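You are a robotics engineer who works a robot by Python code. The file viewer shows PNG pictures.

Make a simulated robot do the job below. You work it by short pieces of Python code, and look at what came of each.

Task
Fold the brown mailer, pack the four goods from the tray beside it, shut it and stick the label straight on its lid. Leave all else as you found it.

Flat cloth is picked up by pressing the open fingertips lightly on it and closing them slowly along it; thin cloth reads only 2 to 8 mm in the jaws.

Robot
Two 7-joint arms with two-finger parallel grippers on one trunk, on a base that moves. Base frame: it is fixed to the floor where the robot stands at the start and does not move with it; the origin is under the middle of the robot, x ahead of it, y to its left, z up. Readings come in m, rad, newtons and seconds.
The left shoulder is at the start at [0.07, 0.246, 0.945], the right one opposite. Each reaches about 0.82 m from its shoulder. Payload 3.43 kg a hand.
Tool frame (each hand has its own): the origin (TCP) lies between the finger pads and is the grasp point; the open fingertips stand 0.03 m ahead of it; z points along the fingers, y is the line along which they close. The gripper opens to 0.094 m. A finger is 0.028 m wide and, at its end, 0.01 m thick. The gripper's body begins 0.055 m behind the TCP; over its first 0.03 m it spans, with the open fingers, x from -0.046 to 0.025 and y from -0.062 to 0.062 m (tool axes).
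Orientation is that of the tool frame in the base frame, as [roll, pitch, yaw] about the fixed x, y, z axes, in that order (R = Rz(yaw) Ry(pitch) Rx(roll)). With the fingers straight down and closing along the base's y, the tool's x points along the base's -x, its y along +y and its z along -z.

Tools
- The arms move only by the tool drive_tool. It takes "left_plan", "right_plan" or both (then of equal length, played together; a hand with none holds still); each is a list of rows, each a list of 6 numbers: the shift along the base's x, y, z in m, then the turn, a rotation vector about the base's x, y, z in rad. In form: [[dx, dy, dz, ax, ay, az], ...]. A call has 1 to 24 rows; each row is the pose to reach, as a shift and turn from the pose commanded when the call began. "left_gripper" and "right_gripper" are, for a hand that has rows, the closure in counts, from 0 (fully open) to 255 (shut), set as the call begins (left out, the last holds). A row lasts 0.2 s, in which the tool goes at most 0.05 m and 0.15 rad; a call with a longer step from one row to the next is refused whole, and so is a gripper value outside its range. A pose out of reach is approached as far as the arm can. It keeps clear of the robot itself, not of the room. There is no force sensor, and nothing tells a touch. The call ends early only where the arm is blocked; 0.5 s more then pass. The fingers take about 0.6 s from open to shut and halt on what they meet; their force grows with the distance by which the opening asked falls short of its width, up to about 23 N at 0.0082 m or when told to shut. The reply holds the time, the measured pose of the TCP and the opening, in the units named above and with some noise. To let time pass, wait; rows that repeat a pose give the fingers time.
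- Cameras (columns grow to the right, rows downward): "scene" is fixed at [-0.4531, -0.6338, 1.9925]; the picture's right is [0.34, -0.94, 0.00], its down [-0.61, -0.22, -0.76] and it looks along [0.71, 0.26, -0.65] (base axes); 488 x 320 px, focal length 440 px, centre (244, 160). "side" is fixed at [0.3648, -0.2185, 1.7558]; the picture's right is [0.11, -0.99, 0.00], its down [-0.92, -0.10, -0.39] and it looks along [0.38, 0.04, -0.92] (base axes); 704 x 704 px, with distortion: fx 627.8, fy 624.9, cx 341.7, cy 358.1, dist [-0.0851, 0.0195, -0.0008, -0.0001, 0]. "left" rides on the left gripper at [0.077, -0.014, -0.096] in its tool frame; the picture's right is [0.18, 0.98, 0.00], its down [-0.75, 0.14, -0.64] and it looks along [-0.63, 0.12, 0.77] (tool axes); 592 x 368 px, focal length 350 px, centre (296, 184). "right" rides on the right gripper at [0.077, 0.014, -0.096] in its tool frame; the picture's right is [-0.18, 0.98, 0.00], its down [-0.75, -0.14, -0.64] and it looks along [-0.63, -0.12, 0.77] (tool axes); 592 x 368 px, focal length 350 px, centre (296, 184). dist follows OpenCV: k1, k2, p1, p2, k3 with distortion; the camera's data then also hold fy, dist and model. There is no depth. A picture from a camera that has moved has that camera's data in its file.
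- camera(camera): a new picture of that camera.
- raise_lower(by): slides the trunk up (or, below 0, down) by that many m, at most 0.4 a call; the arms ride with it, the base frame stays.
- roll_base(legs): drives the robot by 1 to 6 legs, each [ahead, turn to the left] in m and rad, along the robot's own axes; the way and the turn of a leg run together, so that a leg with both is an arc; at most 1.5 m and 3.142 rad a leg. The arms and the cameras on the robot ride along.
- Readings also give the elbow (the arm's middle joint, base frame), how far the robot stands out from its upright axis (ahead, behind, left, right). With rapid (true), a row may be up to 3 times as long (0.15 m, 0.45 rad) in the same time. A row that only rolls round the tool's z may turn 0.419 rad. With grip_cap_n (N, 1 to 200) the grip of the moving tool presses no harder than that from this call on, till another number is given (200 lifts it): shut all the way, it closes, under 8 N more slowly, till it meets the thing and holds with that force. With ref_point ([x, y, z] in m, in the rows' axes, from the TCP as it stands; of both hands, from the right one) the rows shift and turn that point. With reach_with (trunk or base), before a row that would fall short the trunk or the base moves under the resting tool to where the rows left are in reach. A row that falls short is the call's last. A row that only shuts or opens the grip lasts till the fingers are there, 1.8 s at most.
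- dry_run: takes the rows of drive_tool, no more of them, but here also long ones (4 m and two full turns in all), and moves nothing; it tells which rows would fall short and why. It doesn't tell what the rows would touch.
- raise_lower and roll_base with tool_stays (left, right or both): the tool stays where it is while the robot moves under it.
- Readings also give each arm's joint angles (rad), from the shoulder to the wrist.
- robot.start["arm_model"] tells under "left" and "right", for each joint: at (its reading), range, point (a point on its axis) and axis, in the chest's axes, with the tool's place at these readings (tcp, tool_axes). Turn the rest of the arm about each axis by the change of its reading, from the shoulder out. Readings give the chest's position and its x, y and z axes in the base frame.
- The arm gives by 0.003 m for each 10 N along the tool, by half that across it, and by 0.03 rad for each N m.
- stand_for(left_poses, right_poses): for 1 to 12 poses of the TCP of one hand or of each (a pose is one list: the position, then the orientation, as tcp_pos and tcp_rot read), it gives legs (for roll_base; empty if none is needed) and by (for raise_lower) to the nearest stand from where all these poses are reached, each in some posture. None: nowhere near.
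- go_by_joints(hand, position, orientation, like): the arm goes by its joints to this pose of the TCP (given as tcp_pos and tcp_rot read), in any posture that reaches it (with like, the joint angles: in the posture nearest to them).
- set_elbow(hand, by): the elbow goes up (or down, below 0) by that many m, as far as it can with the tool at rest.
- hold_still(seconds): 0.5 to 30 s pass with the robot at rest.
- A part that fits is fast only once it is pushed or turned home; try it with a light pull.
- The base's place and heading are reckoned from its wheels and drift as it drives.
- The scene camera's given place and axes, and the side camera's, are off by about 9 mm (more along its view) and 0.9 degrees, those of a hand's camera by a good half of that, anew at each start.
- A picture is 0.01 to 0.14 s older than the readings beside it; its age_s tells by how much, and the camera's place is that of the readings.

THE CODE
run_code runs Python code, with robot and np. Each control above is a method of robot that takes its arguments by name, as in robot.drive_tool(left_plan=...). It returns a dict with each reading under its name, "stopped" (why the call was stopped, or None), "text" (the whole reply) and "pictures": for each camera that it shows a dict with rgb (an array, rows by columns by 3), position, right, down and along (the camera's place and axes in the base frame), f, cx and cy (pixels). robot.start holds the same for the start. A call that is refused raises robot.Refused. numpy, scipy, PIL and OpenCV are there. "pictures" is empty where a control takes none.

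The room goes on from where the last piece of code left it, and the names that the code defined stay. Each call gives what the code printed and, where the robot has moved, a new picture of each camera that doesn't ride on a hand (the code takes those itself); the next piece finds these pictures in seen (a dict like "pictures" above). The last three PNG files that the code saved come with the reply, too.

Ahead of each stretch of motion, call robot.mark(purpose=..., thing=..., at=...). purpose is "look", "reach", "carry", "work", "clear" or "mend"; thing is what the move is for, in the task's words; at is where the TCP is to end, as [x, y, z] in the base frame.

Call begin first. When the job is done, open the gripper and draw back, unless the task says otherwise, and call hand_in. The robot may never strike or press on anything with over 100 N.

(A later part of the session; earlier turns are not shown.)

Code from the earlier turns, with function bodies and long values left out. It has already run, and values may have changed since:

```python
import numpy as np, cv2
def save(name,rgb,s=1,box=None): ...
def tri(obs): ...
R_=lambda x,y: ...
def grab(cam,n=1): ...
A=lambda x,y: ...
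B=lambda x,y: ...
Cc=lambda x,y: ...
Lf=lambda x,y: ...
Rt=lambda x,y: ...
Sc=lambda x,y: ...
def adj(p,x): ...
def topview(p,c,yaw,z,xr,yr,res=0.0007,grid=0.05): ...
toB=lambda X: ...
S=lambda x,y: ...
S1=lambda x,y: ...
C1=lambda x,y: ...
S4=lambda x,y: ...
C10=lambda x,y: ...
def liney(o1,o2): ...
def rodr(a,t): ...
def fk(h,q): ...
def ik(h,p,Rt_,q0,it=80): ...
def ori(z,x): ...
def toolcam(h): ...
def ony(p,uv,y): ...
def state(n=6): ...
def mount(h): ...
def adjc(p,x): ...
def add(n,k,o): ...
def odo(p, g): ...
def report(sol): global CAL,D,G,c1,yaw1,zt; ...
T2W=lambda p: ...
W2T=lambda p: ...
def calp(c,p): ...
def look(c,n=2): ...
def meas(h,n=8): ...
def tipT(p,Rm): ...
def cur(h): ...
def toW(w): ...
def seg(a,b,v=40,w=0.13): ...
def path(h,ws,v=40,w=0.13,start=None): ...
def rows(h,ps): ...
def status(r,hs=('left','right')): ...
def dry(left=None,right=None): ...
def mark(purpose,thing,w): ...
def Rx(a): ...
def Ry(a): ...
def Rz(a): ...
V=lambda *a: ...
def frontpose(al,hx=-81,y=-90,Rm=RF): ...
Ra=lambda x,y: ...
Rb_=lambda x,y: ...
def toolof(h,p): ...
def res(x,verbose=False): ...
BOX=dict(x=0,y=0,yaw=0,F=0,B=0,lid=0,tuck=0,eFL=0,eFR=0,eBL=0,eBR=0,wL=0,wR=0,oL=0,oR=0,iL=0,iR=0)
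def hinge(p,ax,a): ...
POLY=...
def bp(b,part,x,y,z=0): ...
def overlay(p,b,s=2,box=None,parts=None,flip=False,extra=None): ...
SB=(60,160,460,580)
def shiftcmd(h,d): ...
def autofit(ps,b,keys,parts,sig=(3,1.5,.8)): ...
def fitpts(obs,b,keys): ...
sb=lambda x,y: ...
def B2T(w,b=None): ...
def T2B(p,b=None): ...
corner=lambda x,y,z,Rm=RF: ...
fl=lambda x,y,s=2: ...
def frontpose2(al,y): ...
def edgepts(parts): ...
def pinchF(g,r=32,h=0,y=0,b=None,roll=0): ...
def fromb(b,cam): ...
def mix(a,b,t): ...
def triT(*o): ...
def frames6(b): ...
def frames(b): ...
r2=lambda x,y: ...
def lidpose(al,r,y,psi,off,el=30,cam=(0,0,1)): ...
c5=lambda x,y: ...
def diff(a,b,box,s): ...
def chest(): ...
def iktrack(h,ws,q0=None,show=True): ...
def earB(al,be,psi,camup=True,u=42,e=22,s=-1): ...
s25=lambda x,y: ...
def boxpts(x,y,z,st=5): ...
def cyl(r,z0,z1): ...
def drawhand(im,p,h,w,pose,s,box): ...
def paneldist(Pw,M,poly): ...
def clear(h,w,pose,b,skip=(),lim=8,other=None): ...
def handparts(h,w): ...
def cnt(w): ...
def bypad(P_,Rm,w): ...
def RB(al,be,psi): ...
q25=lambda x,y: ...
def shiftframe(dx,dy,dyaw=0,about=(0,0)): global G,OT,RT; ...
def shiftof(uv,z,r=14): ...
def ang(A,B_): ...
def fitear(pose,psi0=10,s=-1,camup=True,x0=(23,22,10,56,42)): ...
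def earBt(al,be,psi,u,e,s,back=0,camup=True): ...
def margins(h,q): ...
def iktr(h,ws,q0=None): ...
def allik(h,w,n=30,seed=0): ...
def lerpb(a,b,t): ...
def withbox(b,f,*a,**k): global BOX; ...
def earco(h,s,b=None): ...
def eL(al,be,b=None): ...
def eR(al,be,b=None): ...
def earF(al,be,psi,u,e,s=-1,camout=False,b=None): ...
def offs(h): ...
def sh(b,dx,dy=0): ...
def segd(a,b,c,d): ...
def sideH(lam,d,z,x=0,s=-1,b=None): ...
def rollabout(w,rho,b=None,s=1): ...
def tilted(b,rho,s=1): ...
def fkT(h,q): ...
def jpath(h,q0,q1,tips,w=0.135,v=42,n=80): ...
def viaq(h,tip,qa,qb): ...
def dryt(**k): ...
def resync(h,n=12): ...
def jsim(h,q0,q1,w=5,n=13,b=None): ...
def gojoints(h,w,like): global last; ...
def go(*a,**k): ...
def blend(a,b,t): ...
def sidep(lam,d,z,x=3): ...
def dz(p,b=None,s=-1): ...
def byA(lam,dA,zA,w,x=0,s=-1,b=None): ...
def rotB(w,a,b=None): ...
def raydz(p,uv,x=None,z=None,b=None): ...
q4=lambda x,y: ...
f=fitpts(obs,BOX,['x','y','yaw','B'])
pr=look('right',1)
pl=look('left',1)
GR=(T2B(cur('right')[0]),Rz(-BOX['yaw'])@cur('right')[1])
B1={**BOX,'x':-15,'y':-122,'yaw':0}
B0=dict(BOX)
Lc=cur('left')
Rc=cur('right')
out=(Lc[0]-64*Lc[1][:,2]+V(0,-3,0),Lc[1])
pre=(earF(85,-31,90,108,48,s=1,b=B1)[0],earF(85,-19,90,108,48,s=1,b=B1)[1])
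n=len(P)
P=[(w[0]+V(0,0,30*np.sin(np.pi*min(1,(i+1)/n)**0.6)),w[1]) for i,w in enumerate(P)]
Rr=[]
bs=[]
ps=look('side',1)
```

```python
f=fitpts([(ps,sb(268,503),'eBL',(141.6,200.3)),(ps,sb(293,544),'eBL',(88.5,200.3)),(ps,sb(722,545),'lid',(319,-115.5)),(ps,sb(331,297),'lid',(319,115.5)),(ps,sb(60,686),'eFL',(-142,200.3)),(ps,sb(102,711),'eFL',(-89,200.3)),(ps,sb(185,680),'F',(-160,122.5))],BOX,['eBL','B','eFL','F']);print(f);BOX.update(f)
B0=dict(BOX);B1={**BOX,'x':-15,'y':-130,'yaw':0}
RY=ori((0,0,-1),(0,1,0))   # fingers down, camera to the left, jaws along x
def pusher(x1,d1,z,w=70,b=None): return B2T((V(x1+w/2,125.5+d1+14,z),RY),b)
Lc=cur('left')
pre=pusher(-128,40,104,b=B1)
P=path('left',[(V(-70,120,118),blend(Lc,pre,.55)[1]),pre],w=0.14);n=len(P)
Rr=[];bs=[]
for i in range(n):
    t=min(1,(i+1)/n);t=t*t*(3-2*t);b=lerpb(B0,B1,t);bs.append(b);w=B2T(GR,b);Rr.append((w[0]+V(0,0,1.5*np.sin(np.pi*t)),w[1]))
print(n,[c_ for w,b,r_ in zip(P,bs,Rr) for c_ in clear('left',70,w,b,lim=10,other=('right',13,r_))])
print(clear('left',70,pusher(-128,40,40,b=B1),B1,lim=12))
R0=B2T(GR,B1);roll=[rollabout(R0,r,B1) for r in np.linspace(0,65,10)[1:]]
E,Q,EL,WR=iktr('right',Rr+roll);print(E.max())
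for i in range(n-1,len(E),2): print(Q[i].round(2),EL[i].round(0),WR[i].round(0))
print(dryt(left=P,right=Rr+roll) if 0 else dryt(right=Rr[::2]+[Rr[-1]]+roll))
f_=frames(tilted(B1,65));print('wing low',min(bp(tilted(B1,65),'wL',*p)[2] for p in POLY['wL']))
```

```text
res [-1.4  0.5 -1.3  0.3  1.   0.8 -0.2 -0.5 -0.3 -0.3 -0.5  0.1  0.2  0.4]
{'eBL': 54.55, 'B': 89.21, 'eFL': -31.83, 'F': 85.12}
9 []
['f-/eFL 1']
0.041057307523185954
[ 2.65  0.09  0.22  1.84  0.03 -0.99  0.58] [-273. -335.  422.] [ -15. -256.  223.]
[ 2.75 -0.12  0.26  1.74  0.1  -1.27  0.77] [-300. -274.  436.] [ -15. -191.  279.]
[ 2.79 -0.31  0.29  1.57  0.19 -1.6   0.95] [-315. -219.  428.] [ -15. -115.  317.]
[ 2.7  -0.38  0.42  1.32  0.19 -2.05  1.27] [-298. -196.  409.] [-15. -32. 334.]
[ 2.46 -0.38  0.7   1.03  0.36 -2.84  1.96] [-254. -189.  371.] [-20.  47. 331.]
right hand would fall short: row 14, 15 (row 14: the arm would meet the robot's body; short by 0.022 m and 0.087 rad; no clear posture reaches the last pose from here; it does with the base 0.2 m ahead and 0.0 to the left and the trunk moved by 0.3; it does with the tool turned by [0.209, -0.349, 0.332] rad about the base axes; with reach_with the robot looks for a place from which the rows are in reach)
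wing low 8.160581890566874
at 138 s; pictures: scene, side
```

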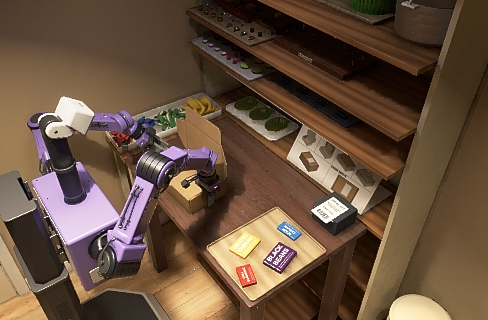

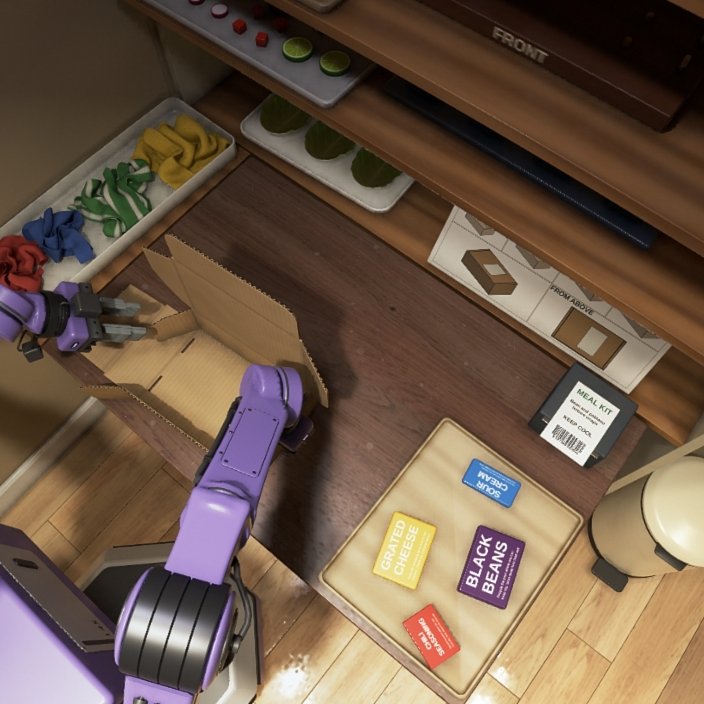

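```python
def slide(r): return -165*(max(0,r-10)/54)**1.25
def rolled(w,r,b): a=rollabout(w,r,b);return (a[0]+V(0,slide(r),0),a[1])
def rolledbox(b,r): t=tilted(b,r);t['y']+=slide(r);return t
rs=[4,10,16.5,23,29.5,36,43,50,57,64]
roll=[rolled(R0,r,B1) for r in rs]
E,Q,EL,WR=iktr('right',Rr+roll);print(E.max())
for i in range(n,len(E),3): print(Q[i].round(2),EL[i].round(0),WR[i].round(0))
print(dryt(right=Rr[::2]+[Rr[-1]]+roll))
def follow(r,b):
    p=rolled(B2T((V(-3,120.5,73),np.eye(3)),b),r,b)[0];return (p+V(0,14,-31+3*r/36),RY)
for r in(0,16.5,29.5,36):
    bb=rolledbox({**B1,'eFL':97,'eBL':97},r);print(r,follow(r,B1)[0].round(0),clear('left',70,follow(r,B1),bb,skip=('eFL','eBL'),lim=15,other=('right',13,rolled(R0,r,B1))),clear('right',13,rolled(R0,r,B1),bb,skip=('oR','iR','sR','eFR','eBR','base'),lim=12))
print(pusher(-38,-5,42,b=B1)[0])
pre=pusher(-131,22,104,b=B1)
P=path('left',[(V(-70,120,118),blend(Lc,pre,.55)[1]),pre],w=0.14);print(len(P))
print(clear('left',70,pusher(-131,22,42,b=B1),B1,lim=12))
```

```text
0.00029928200626534116
[ 2.68  0.03  0.23  1.82  0.05 -1.06  0.64] [-282. -318.  429.] [ -15. -239.  240.]
[ 2.79 -0.19  0.24  1.69  0.1  -1.42  0.83] [-313. -254.  438.] [ -15. -175.  304.]
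[ 2.83 -0.38  0.21  1.56  0.11 -1.74  0.94] [-328. -202.  427.] [ -15. -123.  334.]
[ 2.77 -0.38  0.32  1.47 -0.05 -2.11  1.23] [-313. -199.  418.] [-15. -77. 322.]
every row is in reach
0 [-18.   4.  42.] [] ['f+/table 6.0', 'f-/table 5.8', 'rail/oR 11', 'rail/sR 9', 'rail/iR 11', 'knob/oR 8', 'knob/sR 6', 'knob/iR 8']
16.5 [-18.  14.  42.] [] ['rail/oR 11', 'rail/sR 9', 'rail/iR 11', 'knob/oR 8', 'knob/sR 6', 'knob/iR 8']
29.5 [-18.  -4.  37.] [] ['rail/oR 11', 'rail/sR 9', 'rail/iR 11', 'knob/oR 8', 'knob/sR 6', 'knob/iR 8']
36 [-18. -16.  34.] ['other hand 43'] ['rail/oR 11', 'rail/sR 9', 'rail/iR 11', 'knob/oR 8', 'knob/sR 6', 'knob/iR 8']
[-18.    4.5  42. ]
9
['f-/eFL 8']
at 138 s; pictures: scene, side
```

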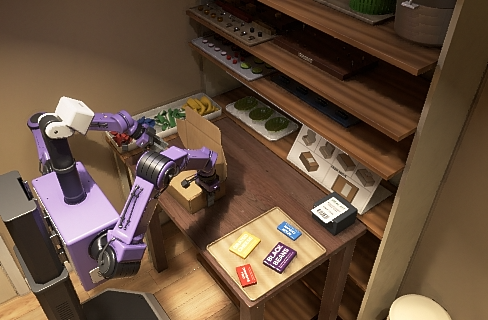

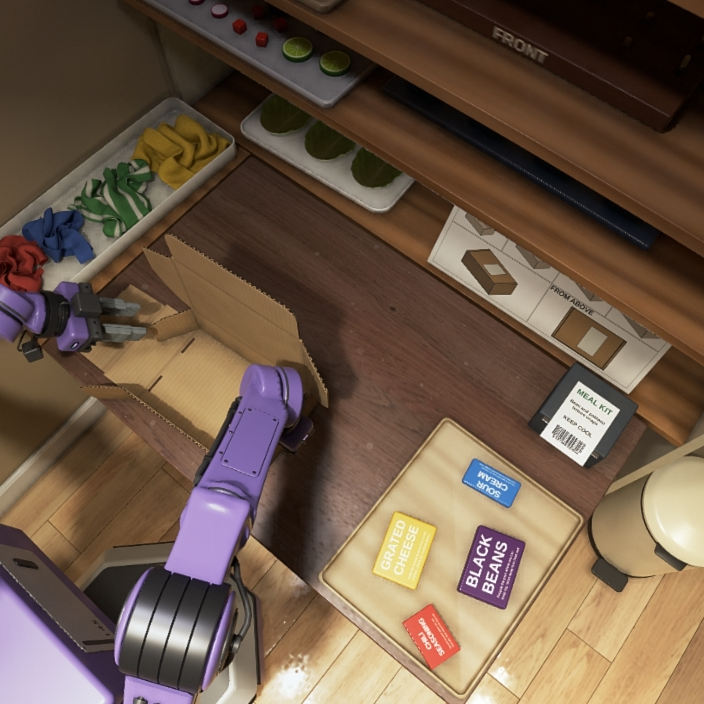

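```python
mark('carry','mailer: make room for the left side',Rr[-1])
go(left=P,right=Rr,lg=cnt(70))
BOX.update(B1)
ps=look('side',1); pl=look('left',1); pr=look('right',1)
save('a.png',overlay(ps,BOX,3,SB)); save('b.png',overlay(pl,BOX,2))
```

```text
left tip [-110.9   33.7  105.3] off [0.1 2.2 1.3] rot off [ 0.3 -0.4 -0.1] w 0.0702 q [2.529, 0.59, 1.011, 2.014, -0.372, -1.613, 0.012] elbow [-278.  317.  381.]
right tip [ -14.9 -252.4    4.8] off [0.  1.2 1.3] rot off [-0.1 -0.1  0.2] w 0.013 q [2.649, 0.096, 0.23, 1.841, 0.017, -0.991, 0.59] elbow [-273. -336.  421.]
t 140.6
at 141 s; pictures: scene, side, a.png, b.png
```

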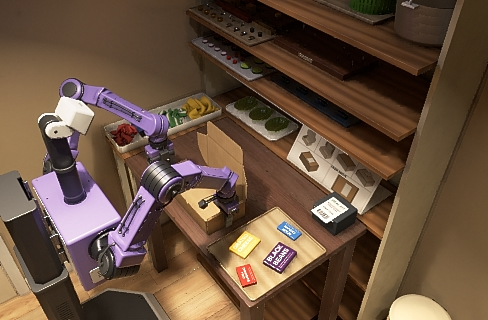

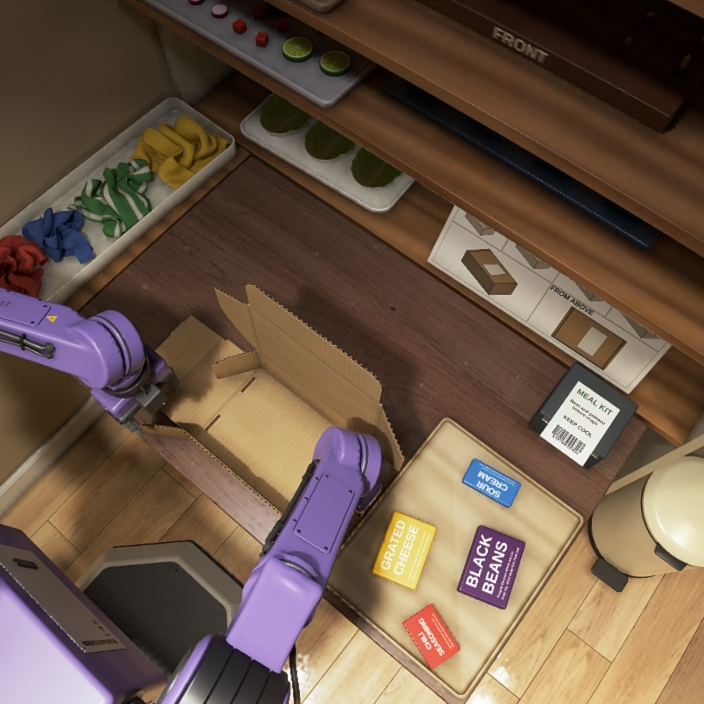

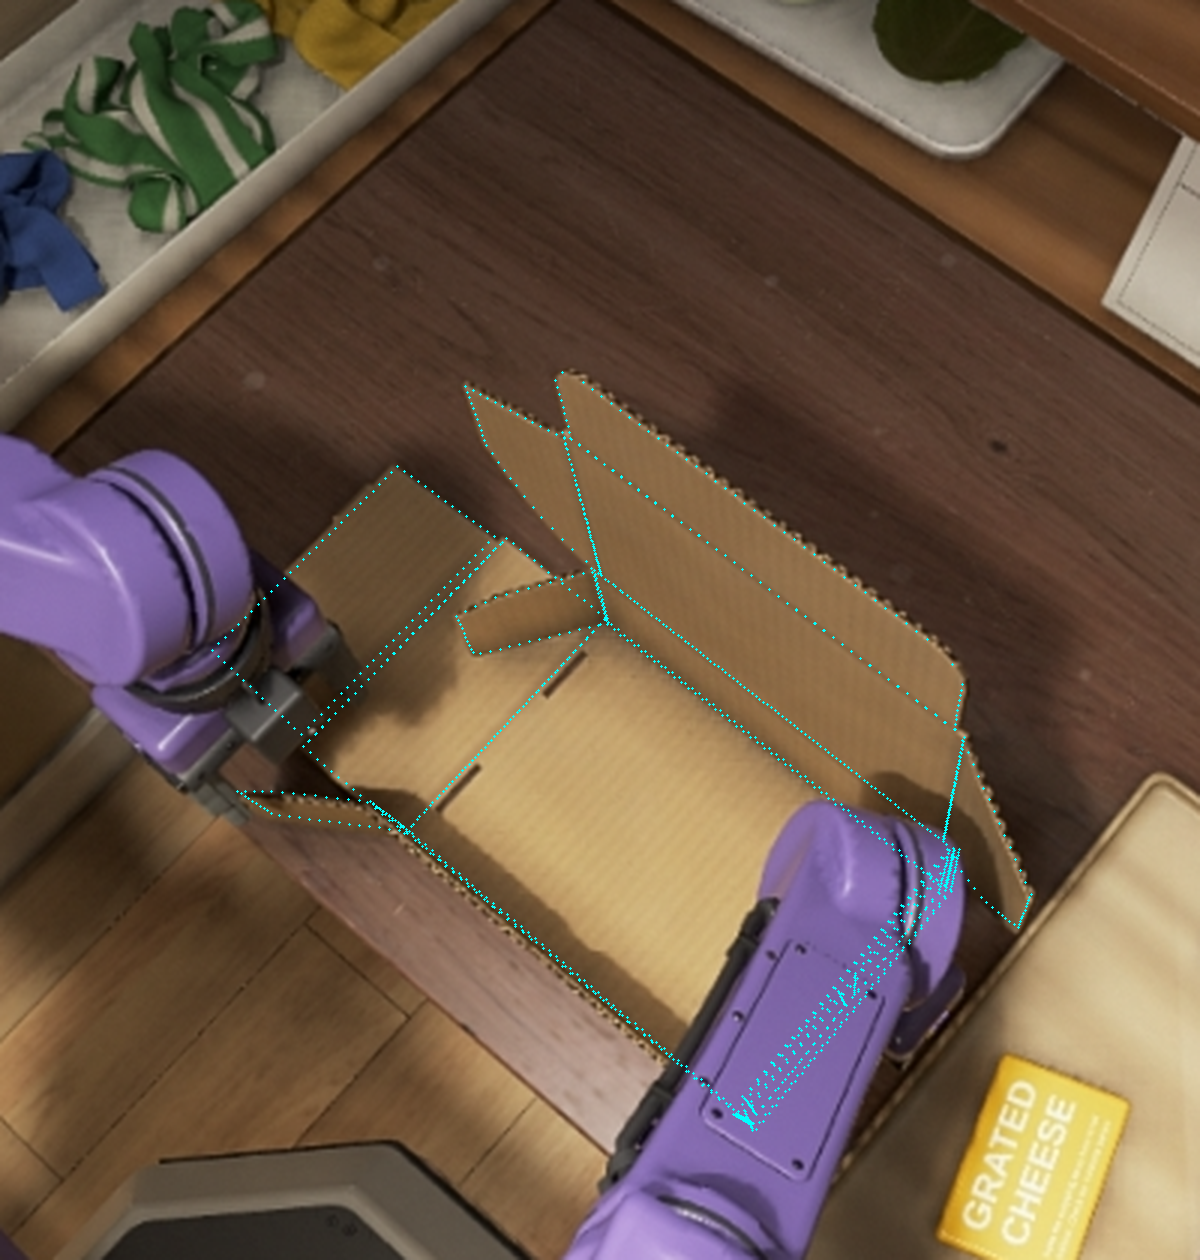

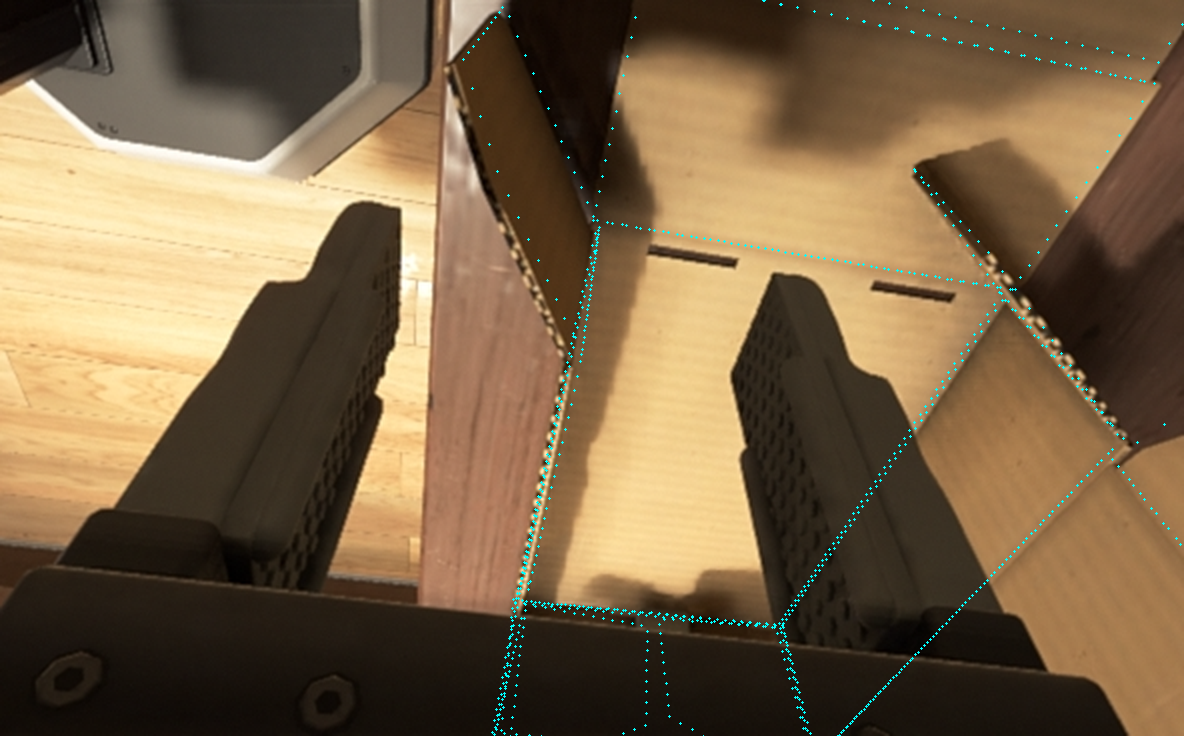

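```python
shiftcmd('left',(0,1.3,0.8))
Rc=cur('right')
S=path('left',[pusher(-133,22,72)+(35,),pusher(-133,22,42)+(35,),pusher(-105,32,42)+(22,),pusher(-82,50,42)+(22,),pusher(-44,50,42)+(22,),pusher(-38,25,42)+(16,),pusher(-38,-5,42)+(16,)])
mark('work','mailer: fold both left ears in',S[-1])
go(left=S,right=[Rc])
BOX.update(eFL=96,eBL=96,F=84)
ps=look('side',1); pl=look('left',1)
save('a.png',overlay(ps,BOX,3,SB)); save('b.png',overlay(pl,BOX,2))
```

```text
left tip [-18.1   5.1  42.9] off [-0.1  0.6  0.9] rot off [ 0.2 -0.3 -0.4] w 0.0702 q [2.262, 0.387, 0.981, 1.688, -0.513, -1.51, -0.133] elbow [-218.  265.  348.]
right tip [ -15.1 -252.9    4.8] off [-0.2  0.8  1.3] rot off [-0.4 -0.2  0.2] w 0.0131 q [2.653, 0.093, 0.229, 1.843, 0.016, -0.99, 0.593] elbow [-273. -335.  422.]
t 143.6
at 144 s; pictures: scene, side, a.png, b.png
```

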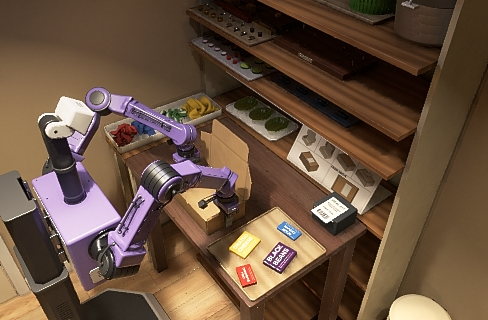

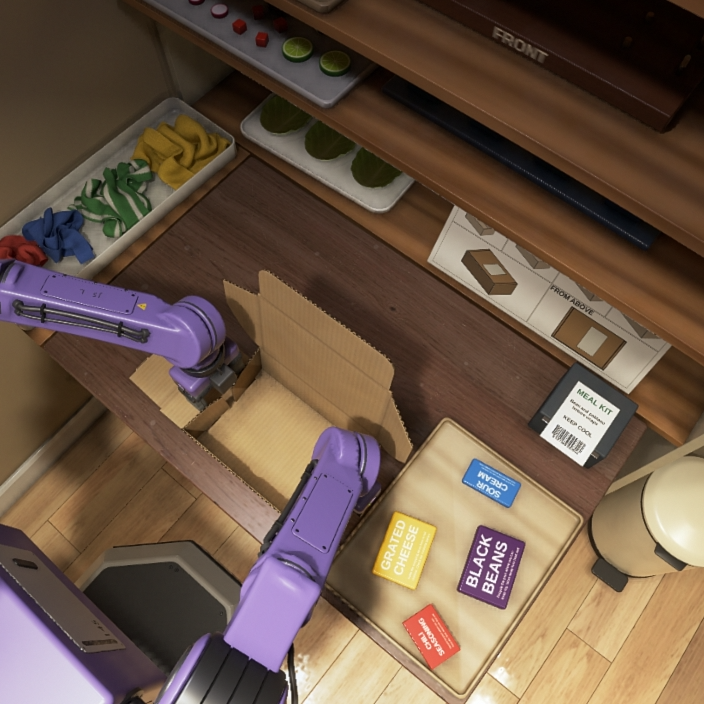

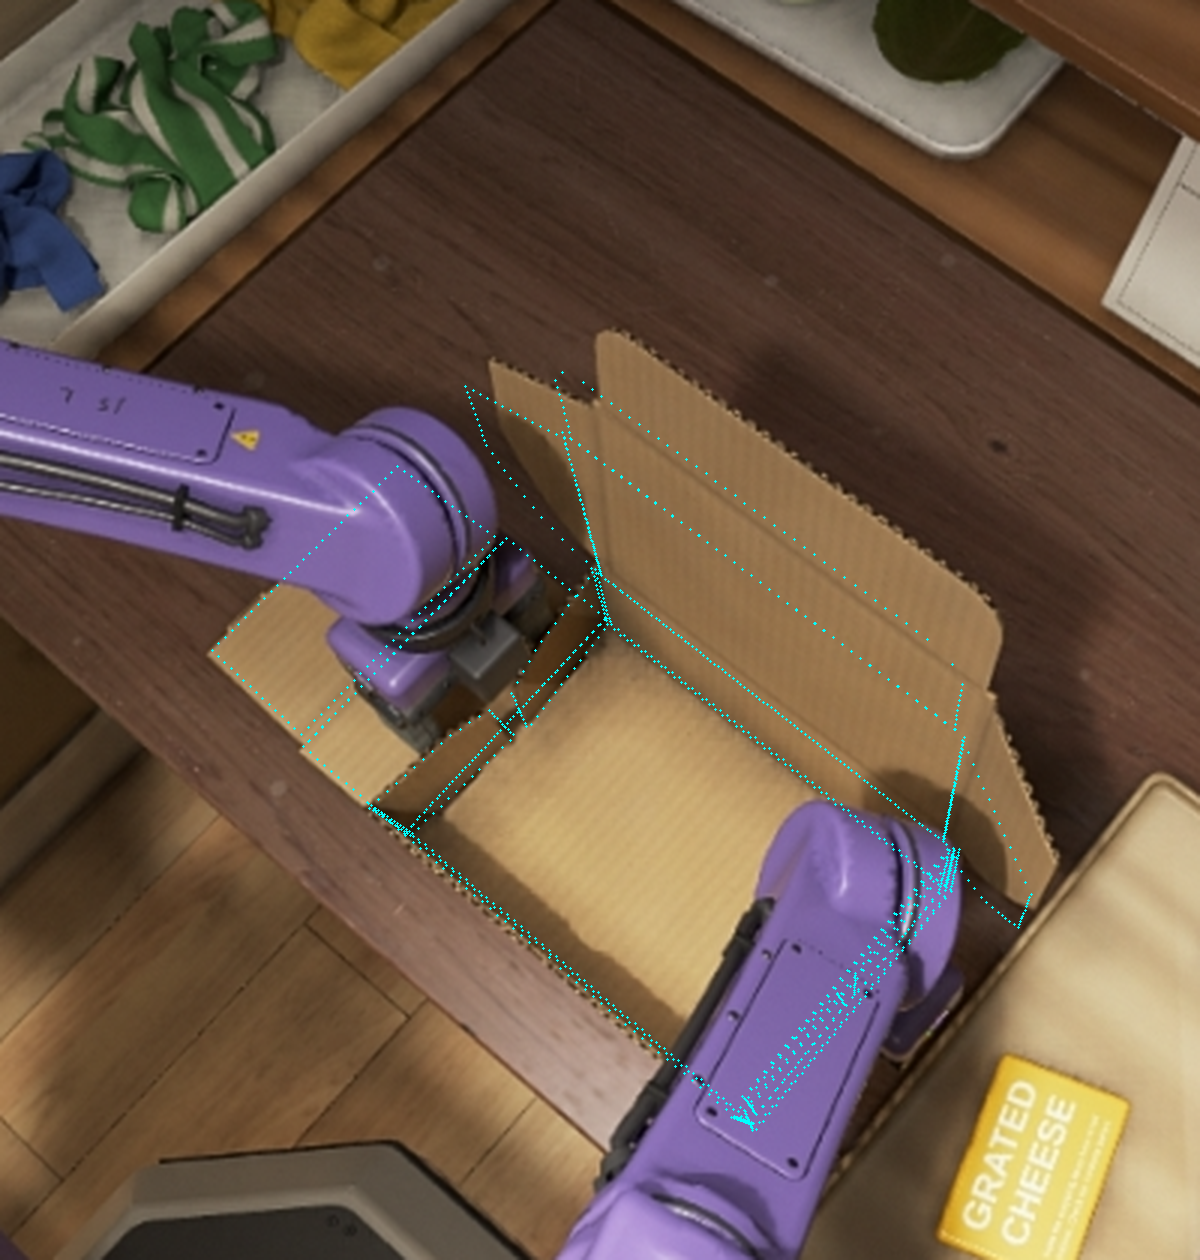

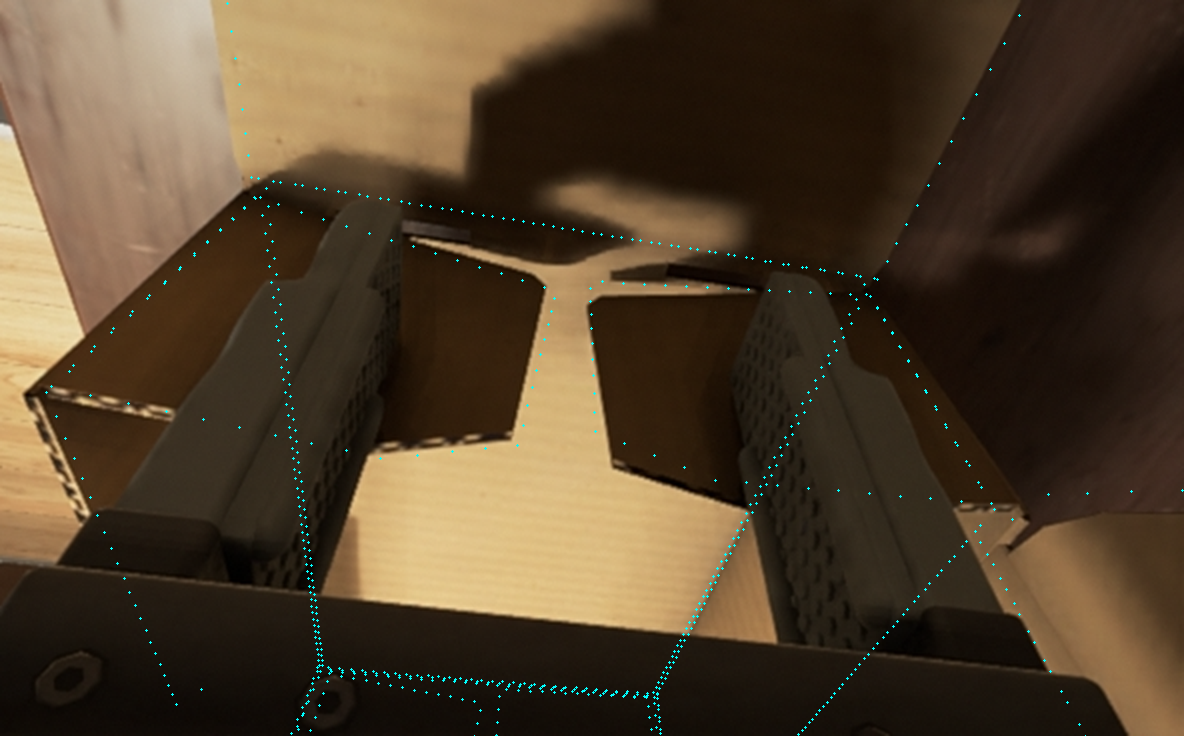

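```python
BOX.update(B=84,F=83,lid=-1)
Bf=dict(BOX);R0=cur('right');L0=cur('left')
rs=[4,10,16.5,23,29.5,36]
print(dryt(left=[rolled(L0,r,Bf) for r in rs],right=[rolled(R0,r,Bf) for r in rs]))
print(clear('left',70,rolled(L0,36,Bf),rolledbox(Bf,36),skip=('eFL','eBL'),lim=15,other=('right',13,rolled(R0,36,Bf))))
mark('work','mailer: raise left side wall',rolled(R0,64,Bf))
go(left=[rolled(L0,r,Bf) for r in rs],right=[rolled(R0,r,Bf) for r in rs])
BT=rolledbox(Bf,36)
ps=look('side',1); pl=look('left',1)
save('a.png',overlay(ps,BT,3,SB)); save('b.png',overlay(pl,BT,2))
```

```text
every row is in reach
[]
left tip [-18.  -36.5  29.1] off [-0.   0.8  0.9] rot off [ 0.2 -0.8 -0.4] w 0.0701 q [1.983, 0.745, 1.159, 1.836, -0.614, -1.021, -0.501] elbow [-223.  355.  265.]
right tip [ -15.7 -268.1  150.2] off [-0.8  0.6  1.4] rot off [ 0.7 -0.1  0.1] w 0.0131 q [2.798, -0.187, 0.325, 1.604, 0.003, -1.695, 1.028] elbow [-316. -253.  439.]
t 145.7
at 146 s; pictures: scene, side, a.png, b.png
```

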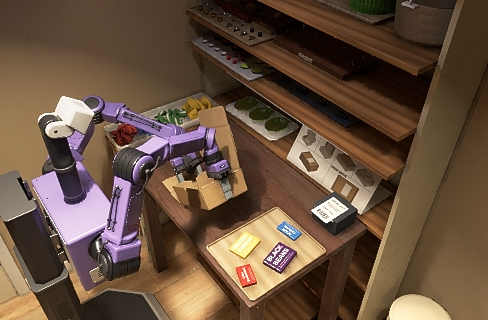

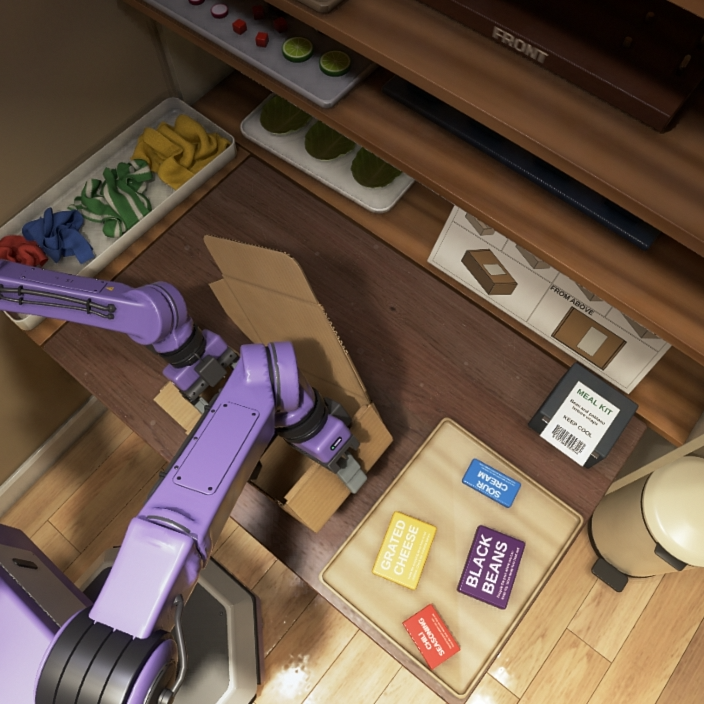

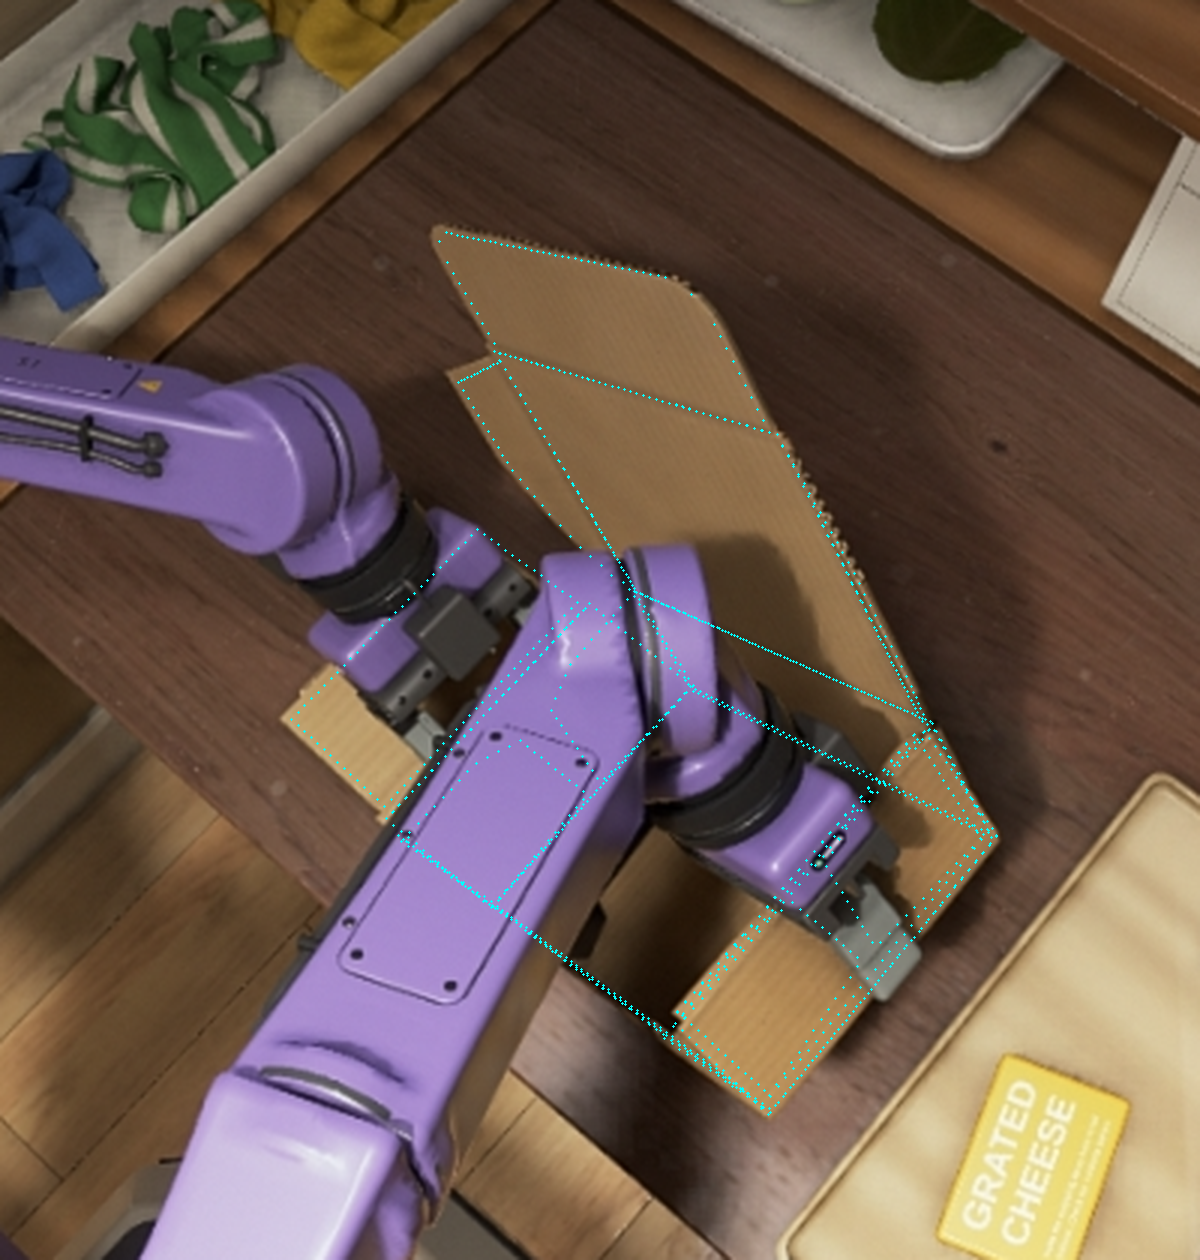

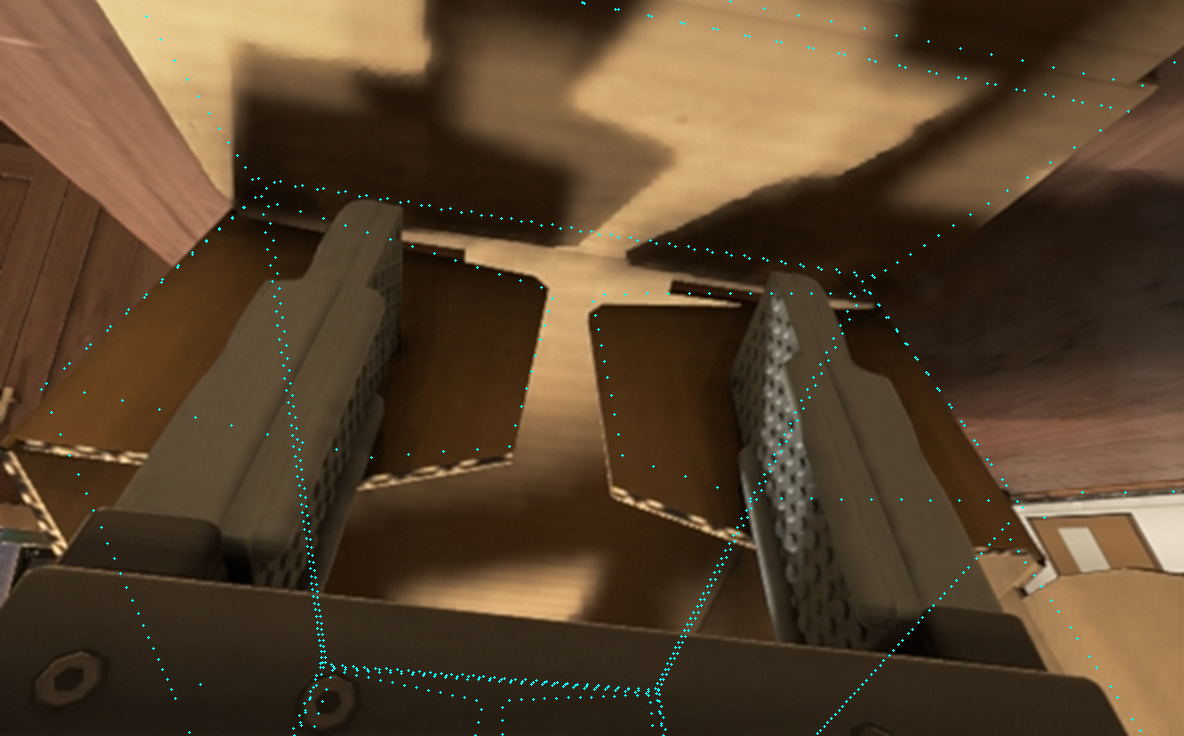

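```python
def slide(r): return -165*(max(0,r-10)/54)**1.25
rs2=[43,50,57,63.5,69]+[63,56,49,42,35,28,21,14,8,3,0]
Rr=[rolled(R0,r,Bf) for r in rs2]
preL=sideH(70,178,56,s=1,b=Bf);a=rolled(L0,43,Bf)
Ll=[a]+path('left',[(a[0]+V(0,45,42),blend(a,preL,.2)[1]),(V(-16,110,85),blend(a,preL,.65)[1]),preL],start=a,w=0.14)
print(len(Ll),len(Rr))
for i,r in enumerate(rs2):
    bb=rolledbox(Bf,r);bb['oL']=max(r,31) if i>4 else r;w=Ll[min(i,len(Ll)-1)]
    print(r,w[0].round(0),clear('left',70 if i<3 else 30,w,bb,skip=('eFL','eBL') if i==0 else (),lim=12,other=('right',13,Rr[i])),min(bp(bb,'wL',*p)[2] for p in POLY['wL']).round(0))
print(dryt(left=Ll+[Ll[-1]]*(len(Rr)-len(Ll)),right=Rr))
E,Q,EL,WR=iktr('left',Ll);print(E.max(),Q[-1].round(2),EL[-1].round(0),WR[-1].round(0))
```

```text
14 16
43 [-18. -57.  24.] [] 52.0
50 [-18. -34.  45.] [] 41.0
57 [-18. -12.  66.] [] 28.0
63.5 [-18.   6.  69.] [] 12.0
69 [-17.  23.  71.] [] -3.0
63 [-17.  40.  74.] [] 13.0
56 [-17.  58.  77.] [] 30.0
49 [-17.  75.  80.] [] 42.0
42 [-16.  93.  82.] [] 53.0
35 [-16. 110.  85.] [] 63.0
28 [-16. 126.  78.] [] 69.0
21 [-16. 142.  70.] [] 74.0
14 [-15. 158.  63.] [] 79.0
8 [-15. 174.  56.] [] 80.0
3 [-15. 174.  56.] [] 80.0
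0 [-15. 174.  56.] [] 79.0
every row is in reach
1.6527412663969805e-05 [ 1.92  1.29  1.01  1.63  0.21 -1.44  0.29] [-336.  448.  204.] [-15. 380. 131.]
at 146 s; pictures: scene, side
```

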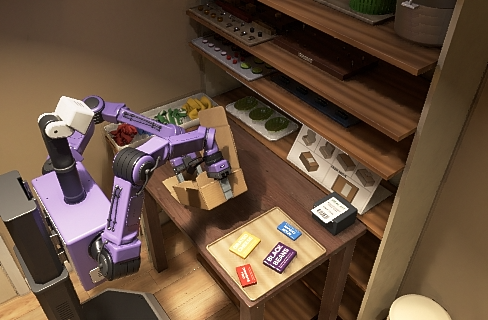

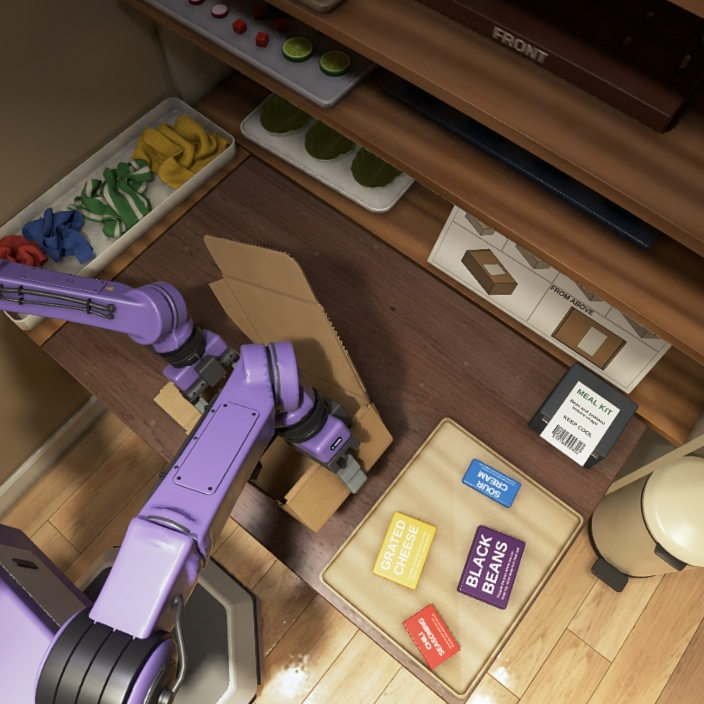

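```python
go(left=Ll[:5],right=Rr[:5])
BT=rolledbox(Bf,68)
ps=look('side',1); pl=look('left',1)
save('a.png',overlay(ps,BT,3,SB)); save('b.png',overlay(pl,BT,2))
```

```text
left tip [-16.8  21.8  71.7] off [ 0.6 -1.2  0.3] rot off [ 0.1 -0.4 -0.1] w 0.0702 q [1.967, 0.963, 1.171, 1.784, -0.23, -1.173, -0.356] elbow [-262.  401.  241.]
right tip [ -16.7 -272.5  232.5] off [-1.8  0.1  0.2] rot off [ 0.3 -0.2  0.4] w 0.0131 q [2.663, -0.197, 0.522, 1.468, -0.103, -2.44, 1.566] elbow [-281. -244.  419.]
t 148.1
at 148 s; pictures: scene, side, a.png, b.png
```

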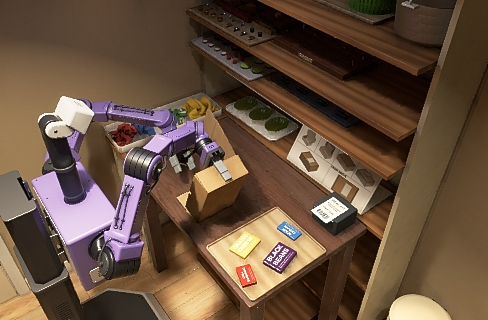

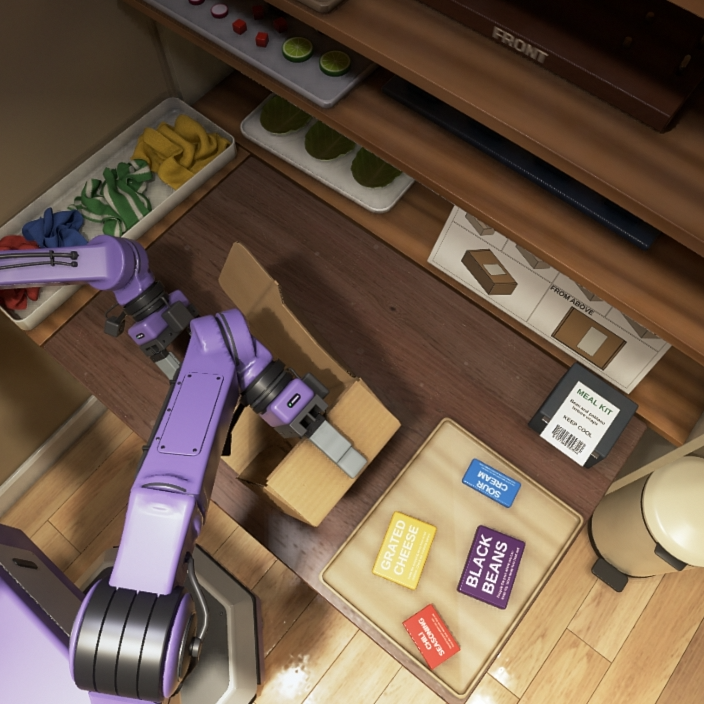

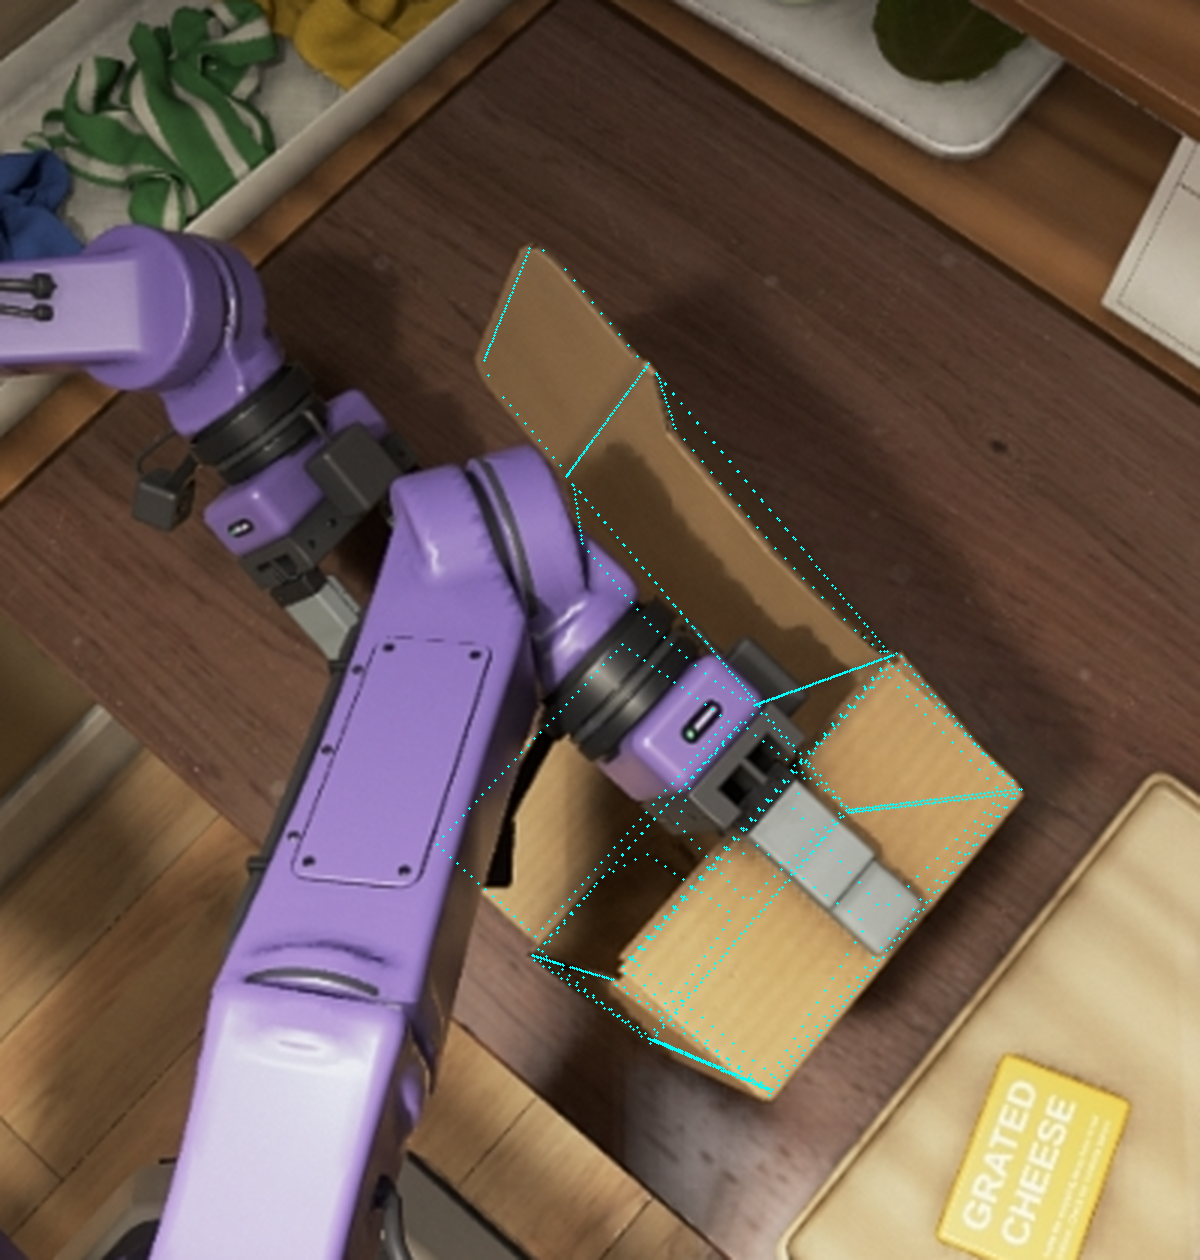

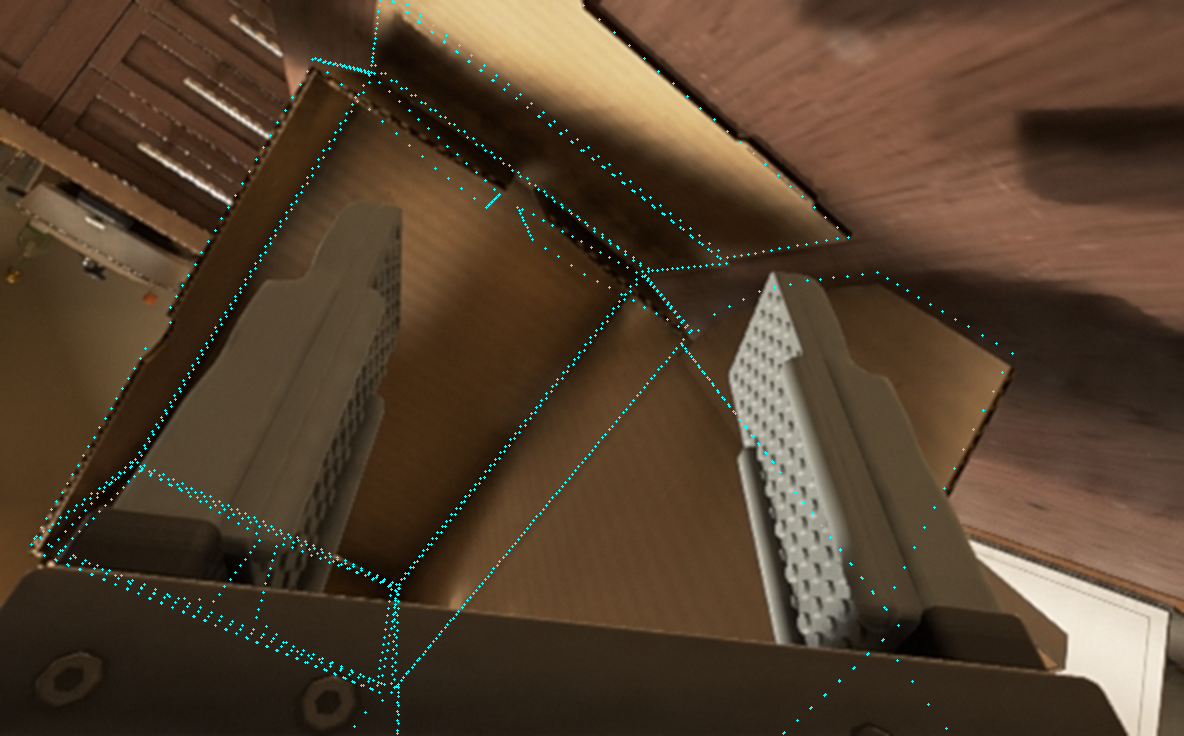

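```python
mark('reach','mailer: left side flap',sideH(70,110,46,s=1,b=Bf))
go(left=Ll[5:],right=Rr[5:],lg=cnt(3))
BOX.update(oL=31,eFL=78,eBL=78)
ps=look('side',1); pl=look('left',1)
save('a.png',overlay(ps,BOX,3,SB)); save('b.png',overlay(pl,BOX,2))
```

```text
left tip [-14.2 174.5  56.2] off [0.8 1.  0.2] rot off [ 0.2 -0.2 -0.3] w 0.0037 q [1.944, 1.285, 0.991, 1.627, 0.211, -1.45, 0.295] elbow [-335.  449.  205.]
right tip [ -15.3 -255.2    3.4] off [-0.4 -1.5 -0.1] rot off [-0.4 -0.2 -0.1] w 0.013 q [2.292, 0.695, 0.824, 1.848, -0.677, -1.457, 1.292] elbow [-244. -484.  325.]
t 150.9
at 151 s; pictures: scene, side, a.png, b.png
```

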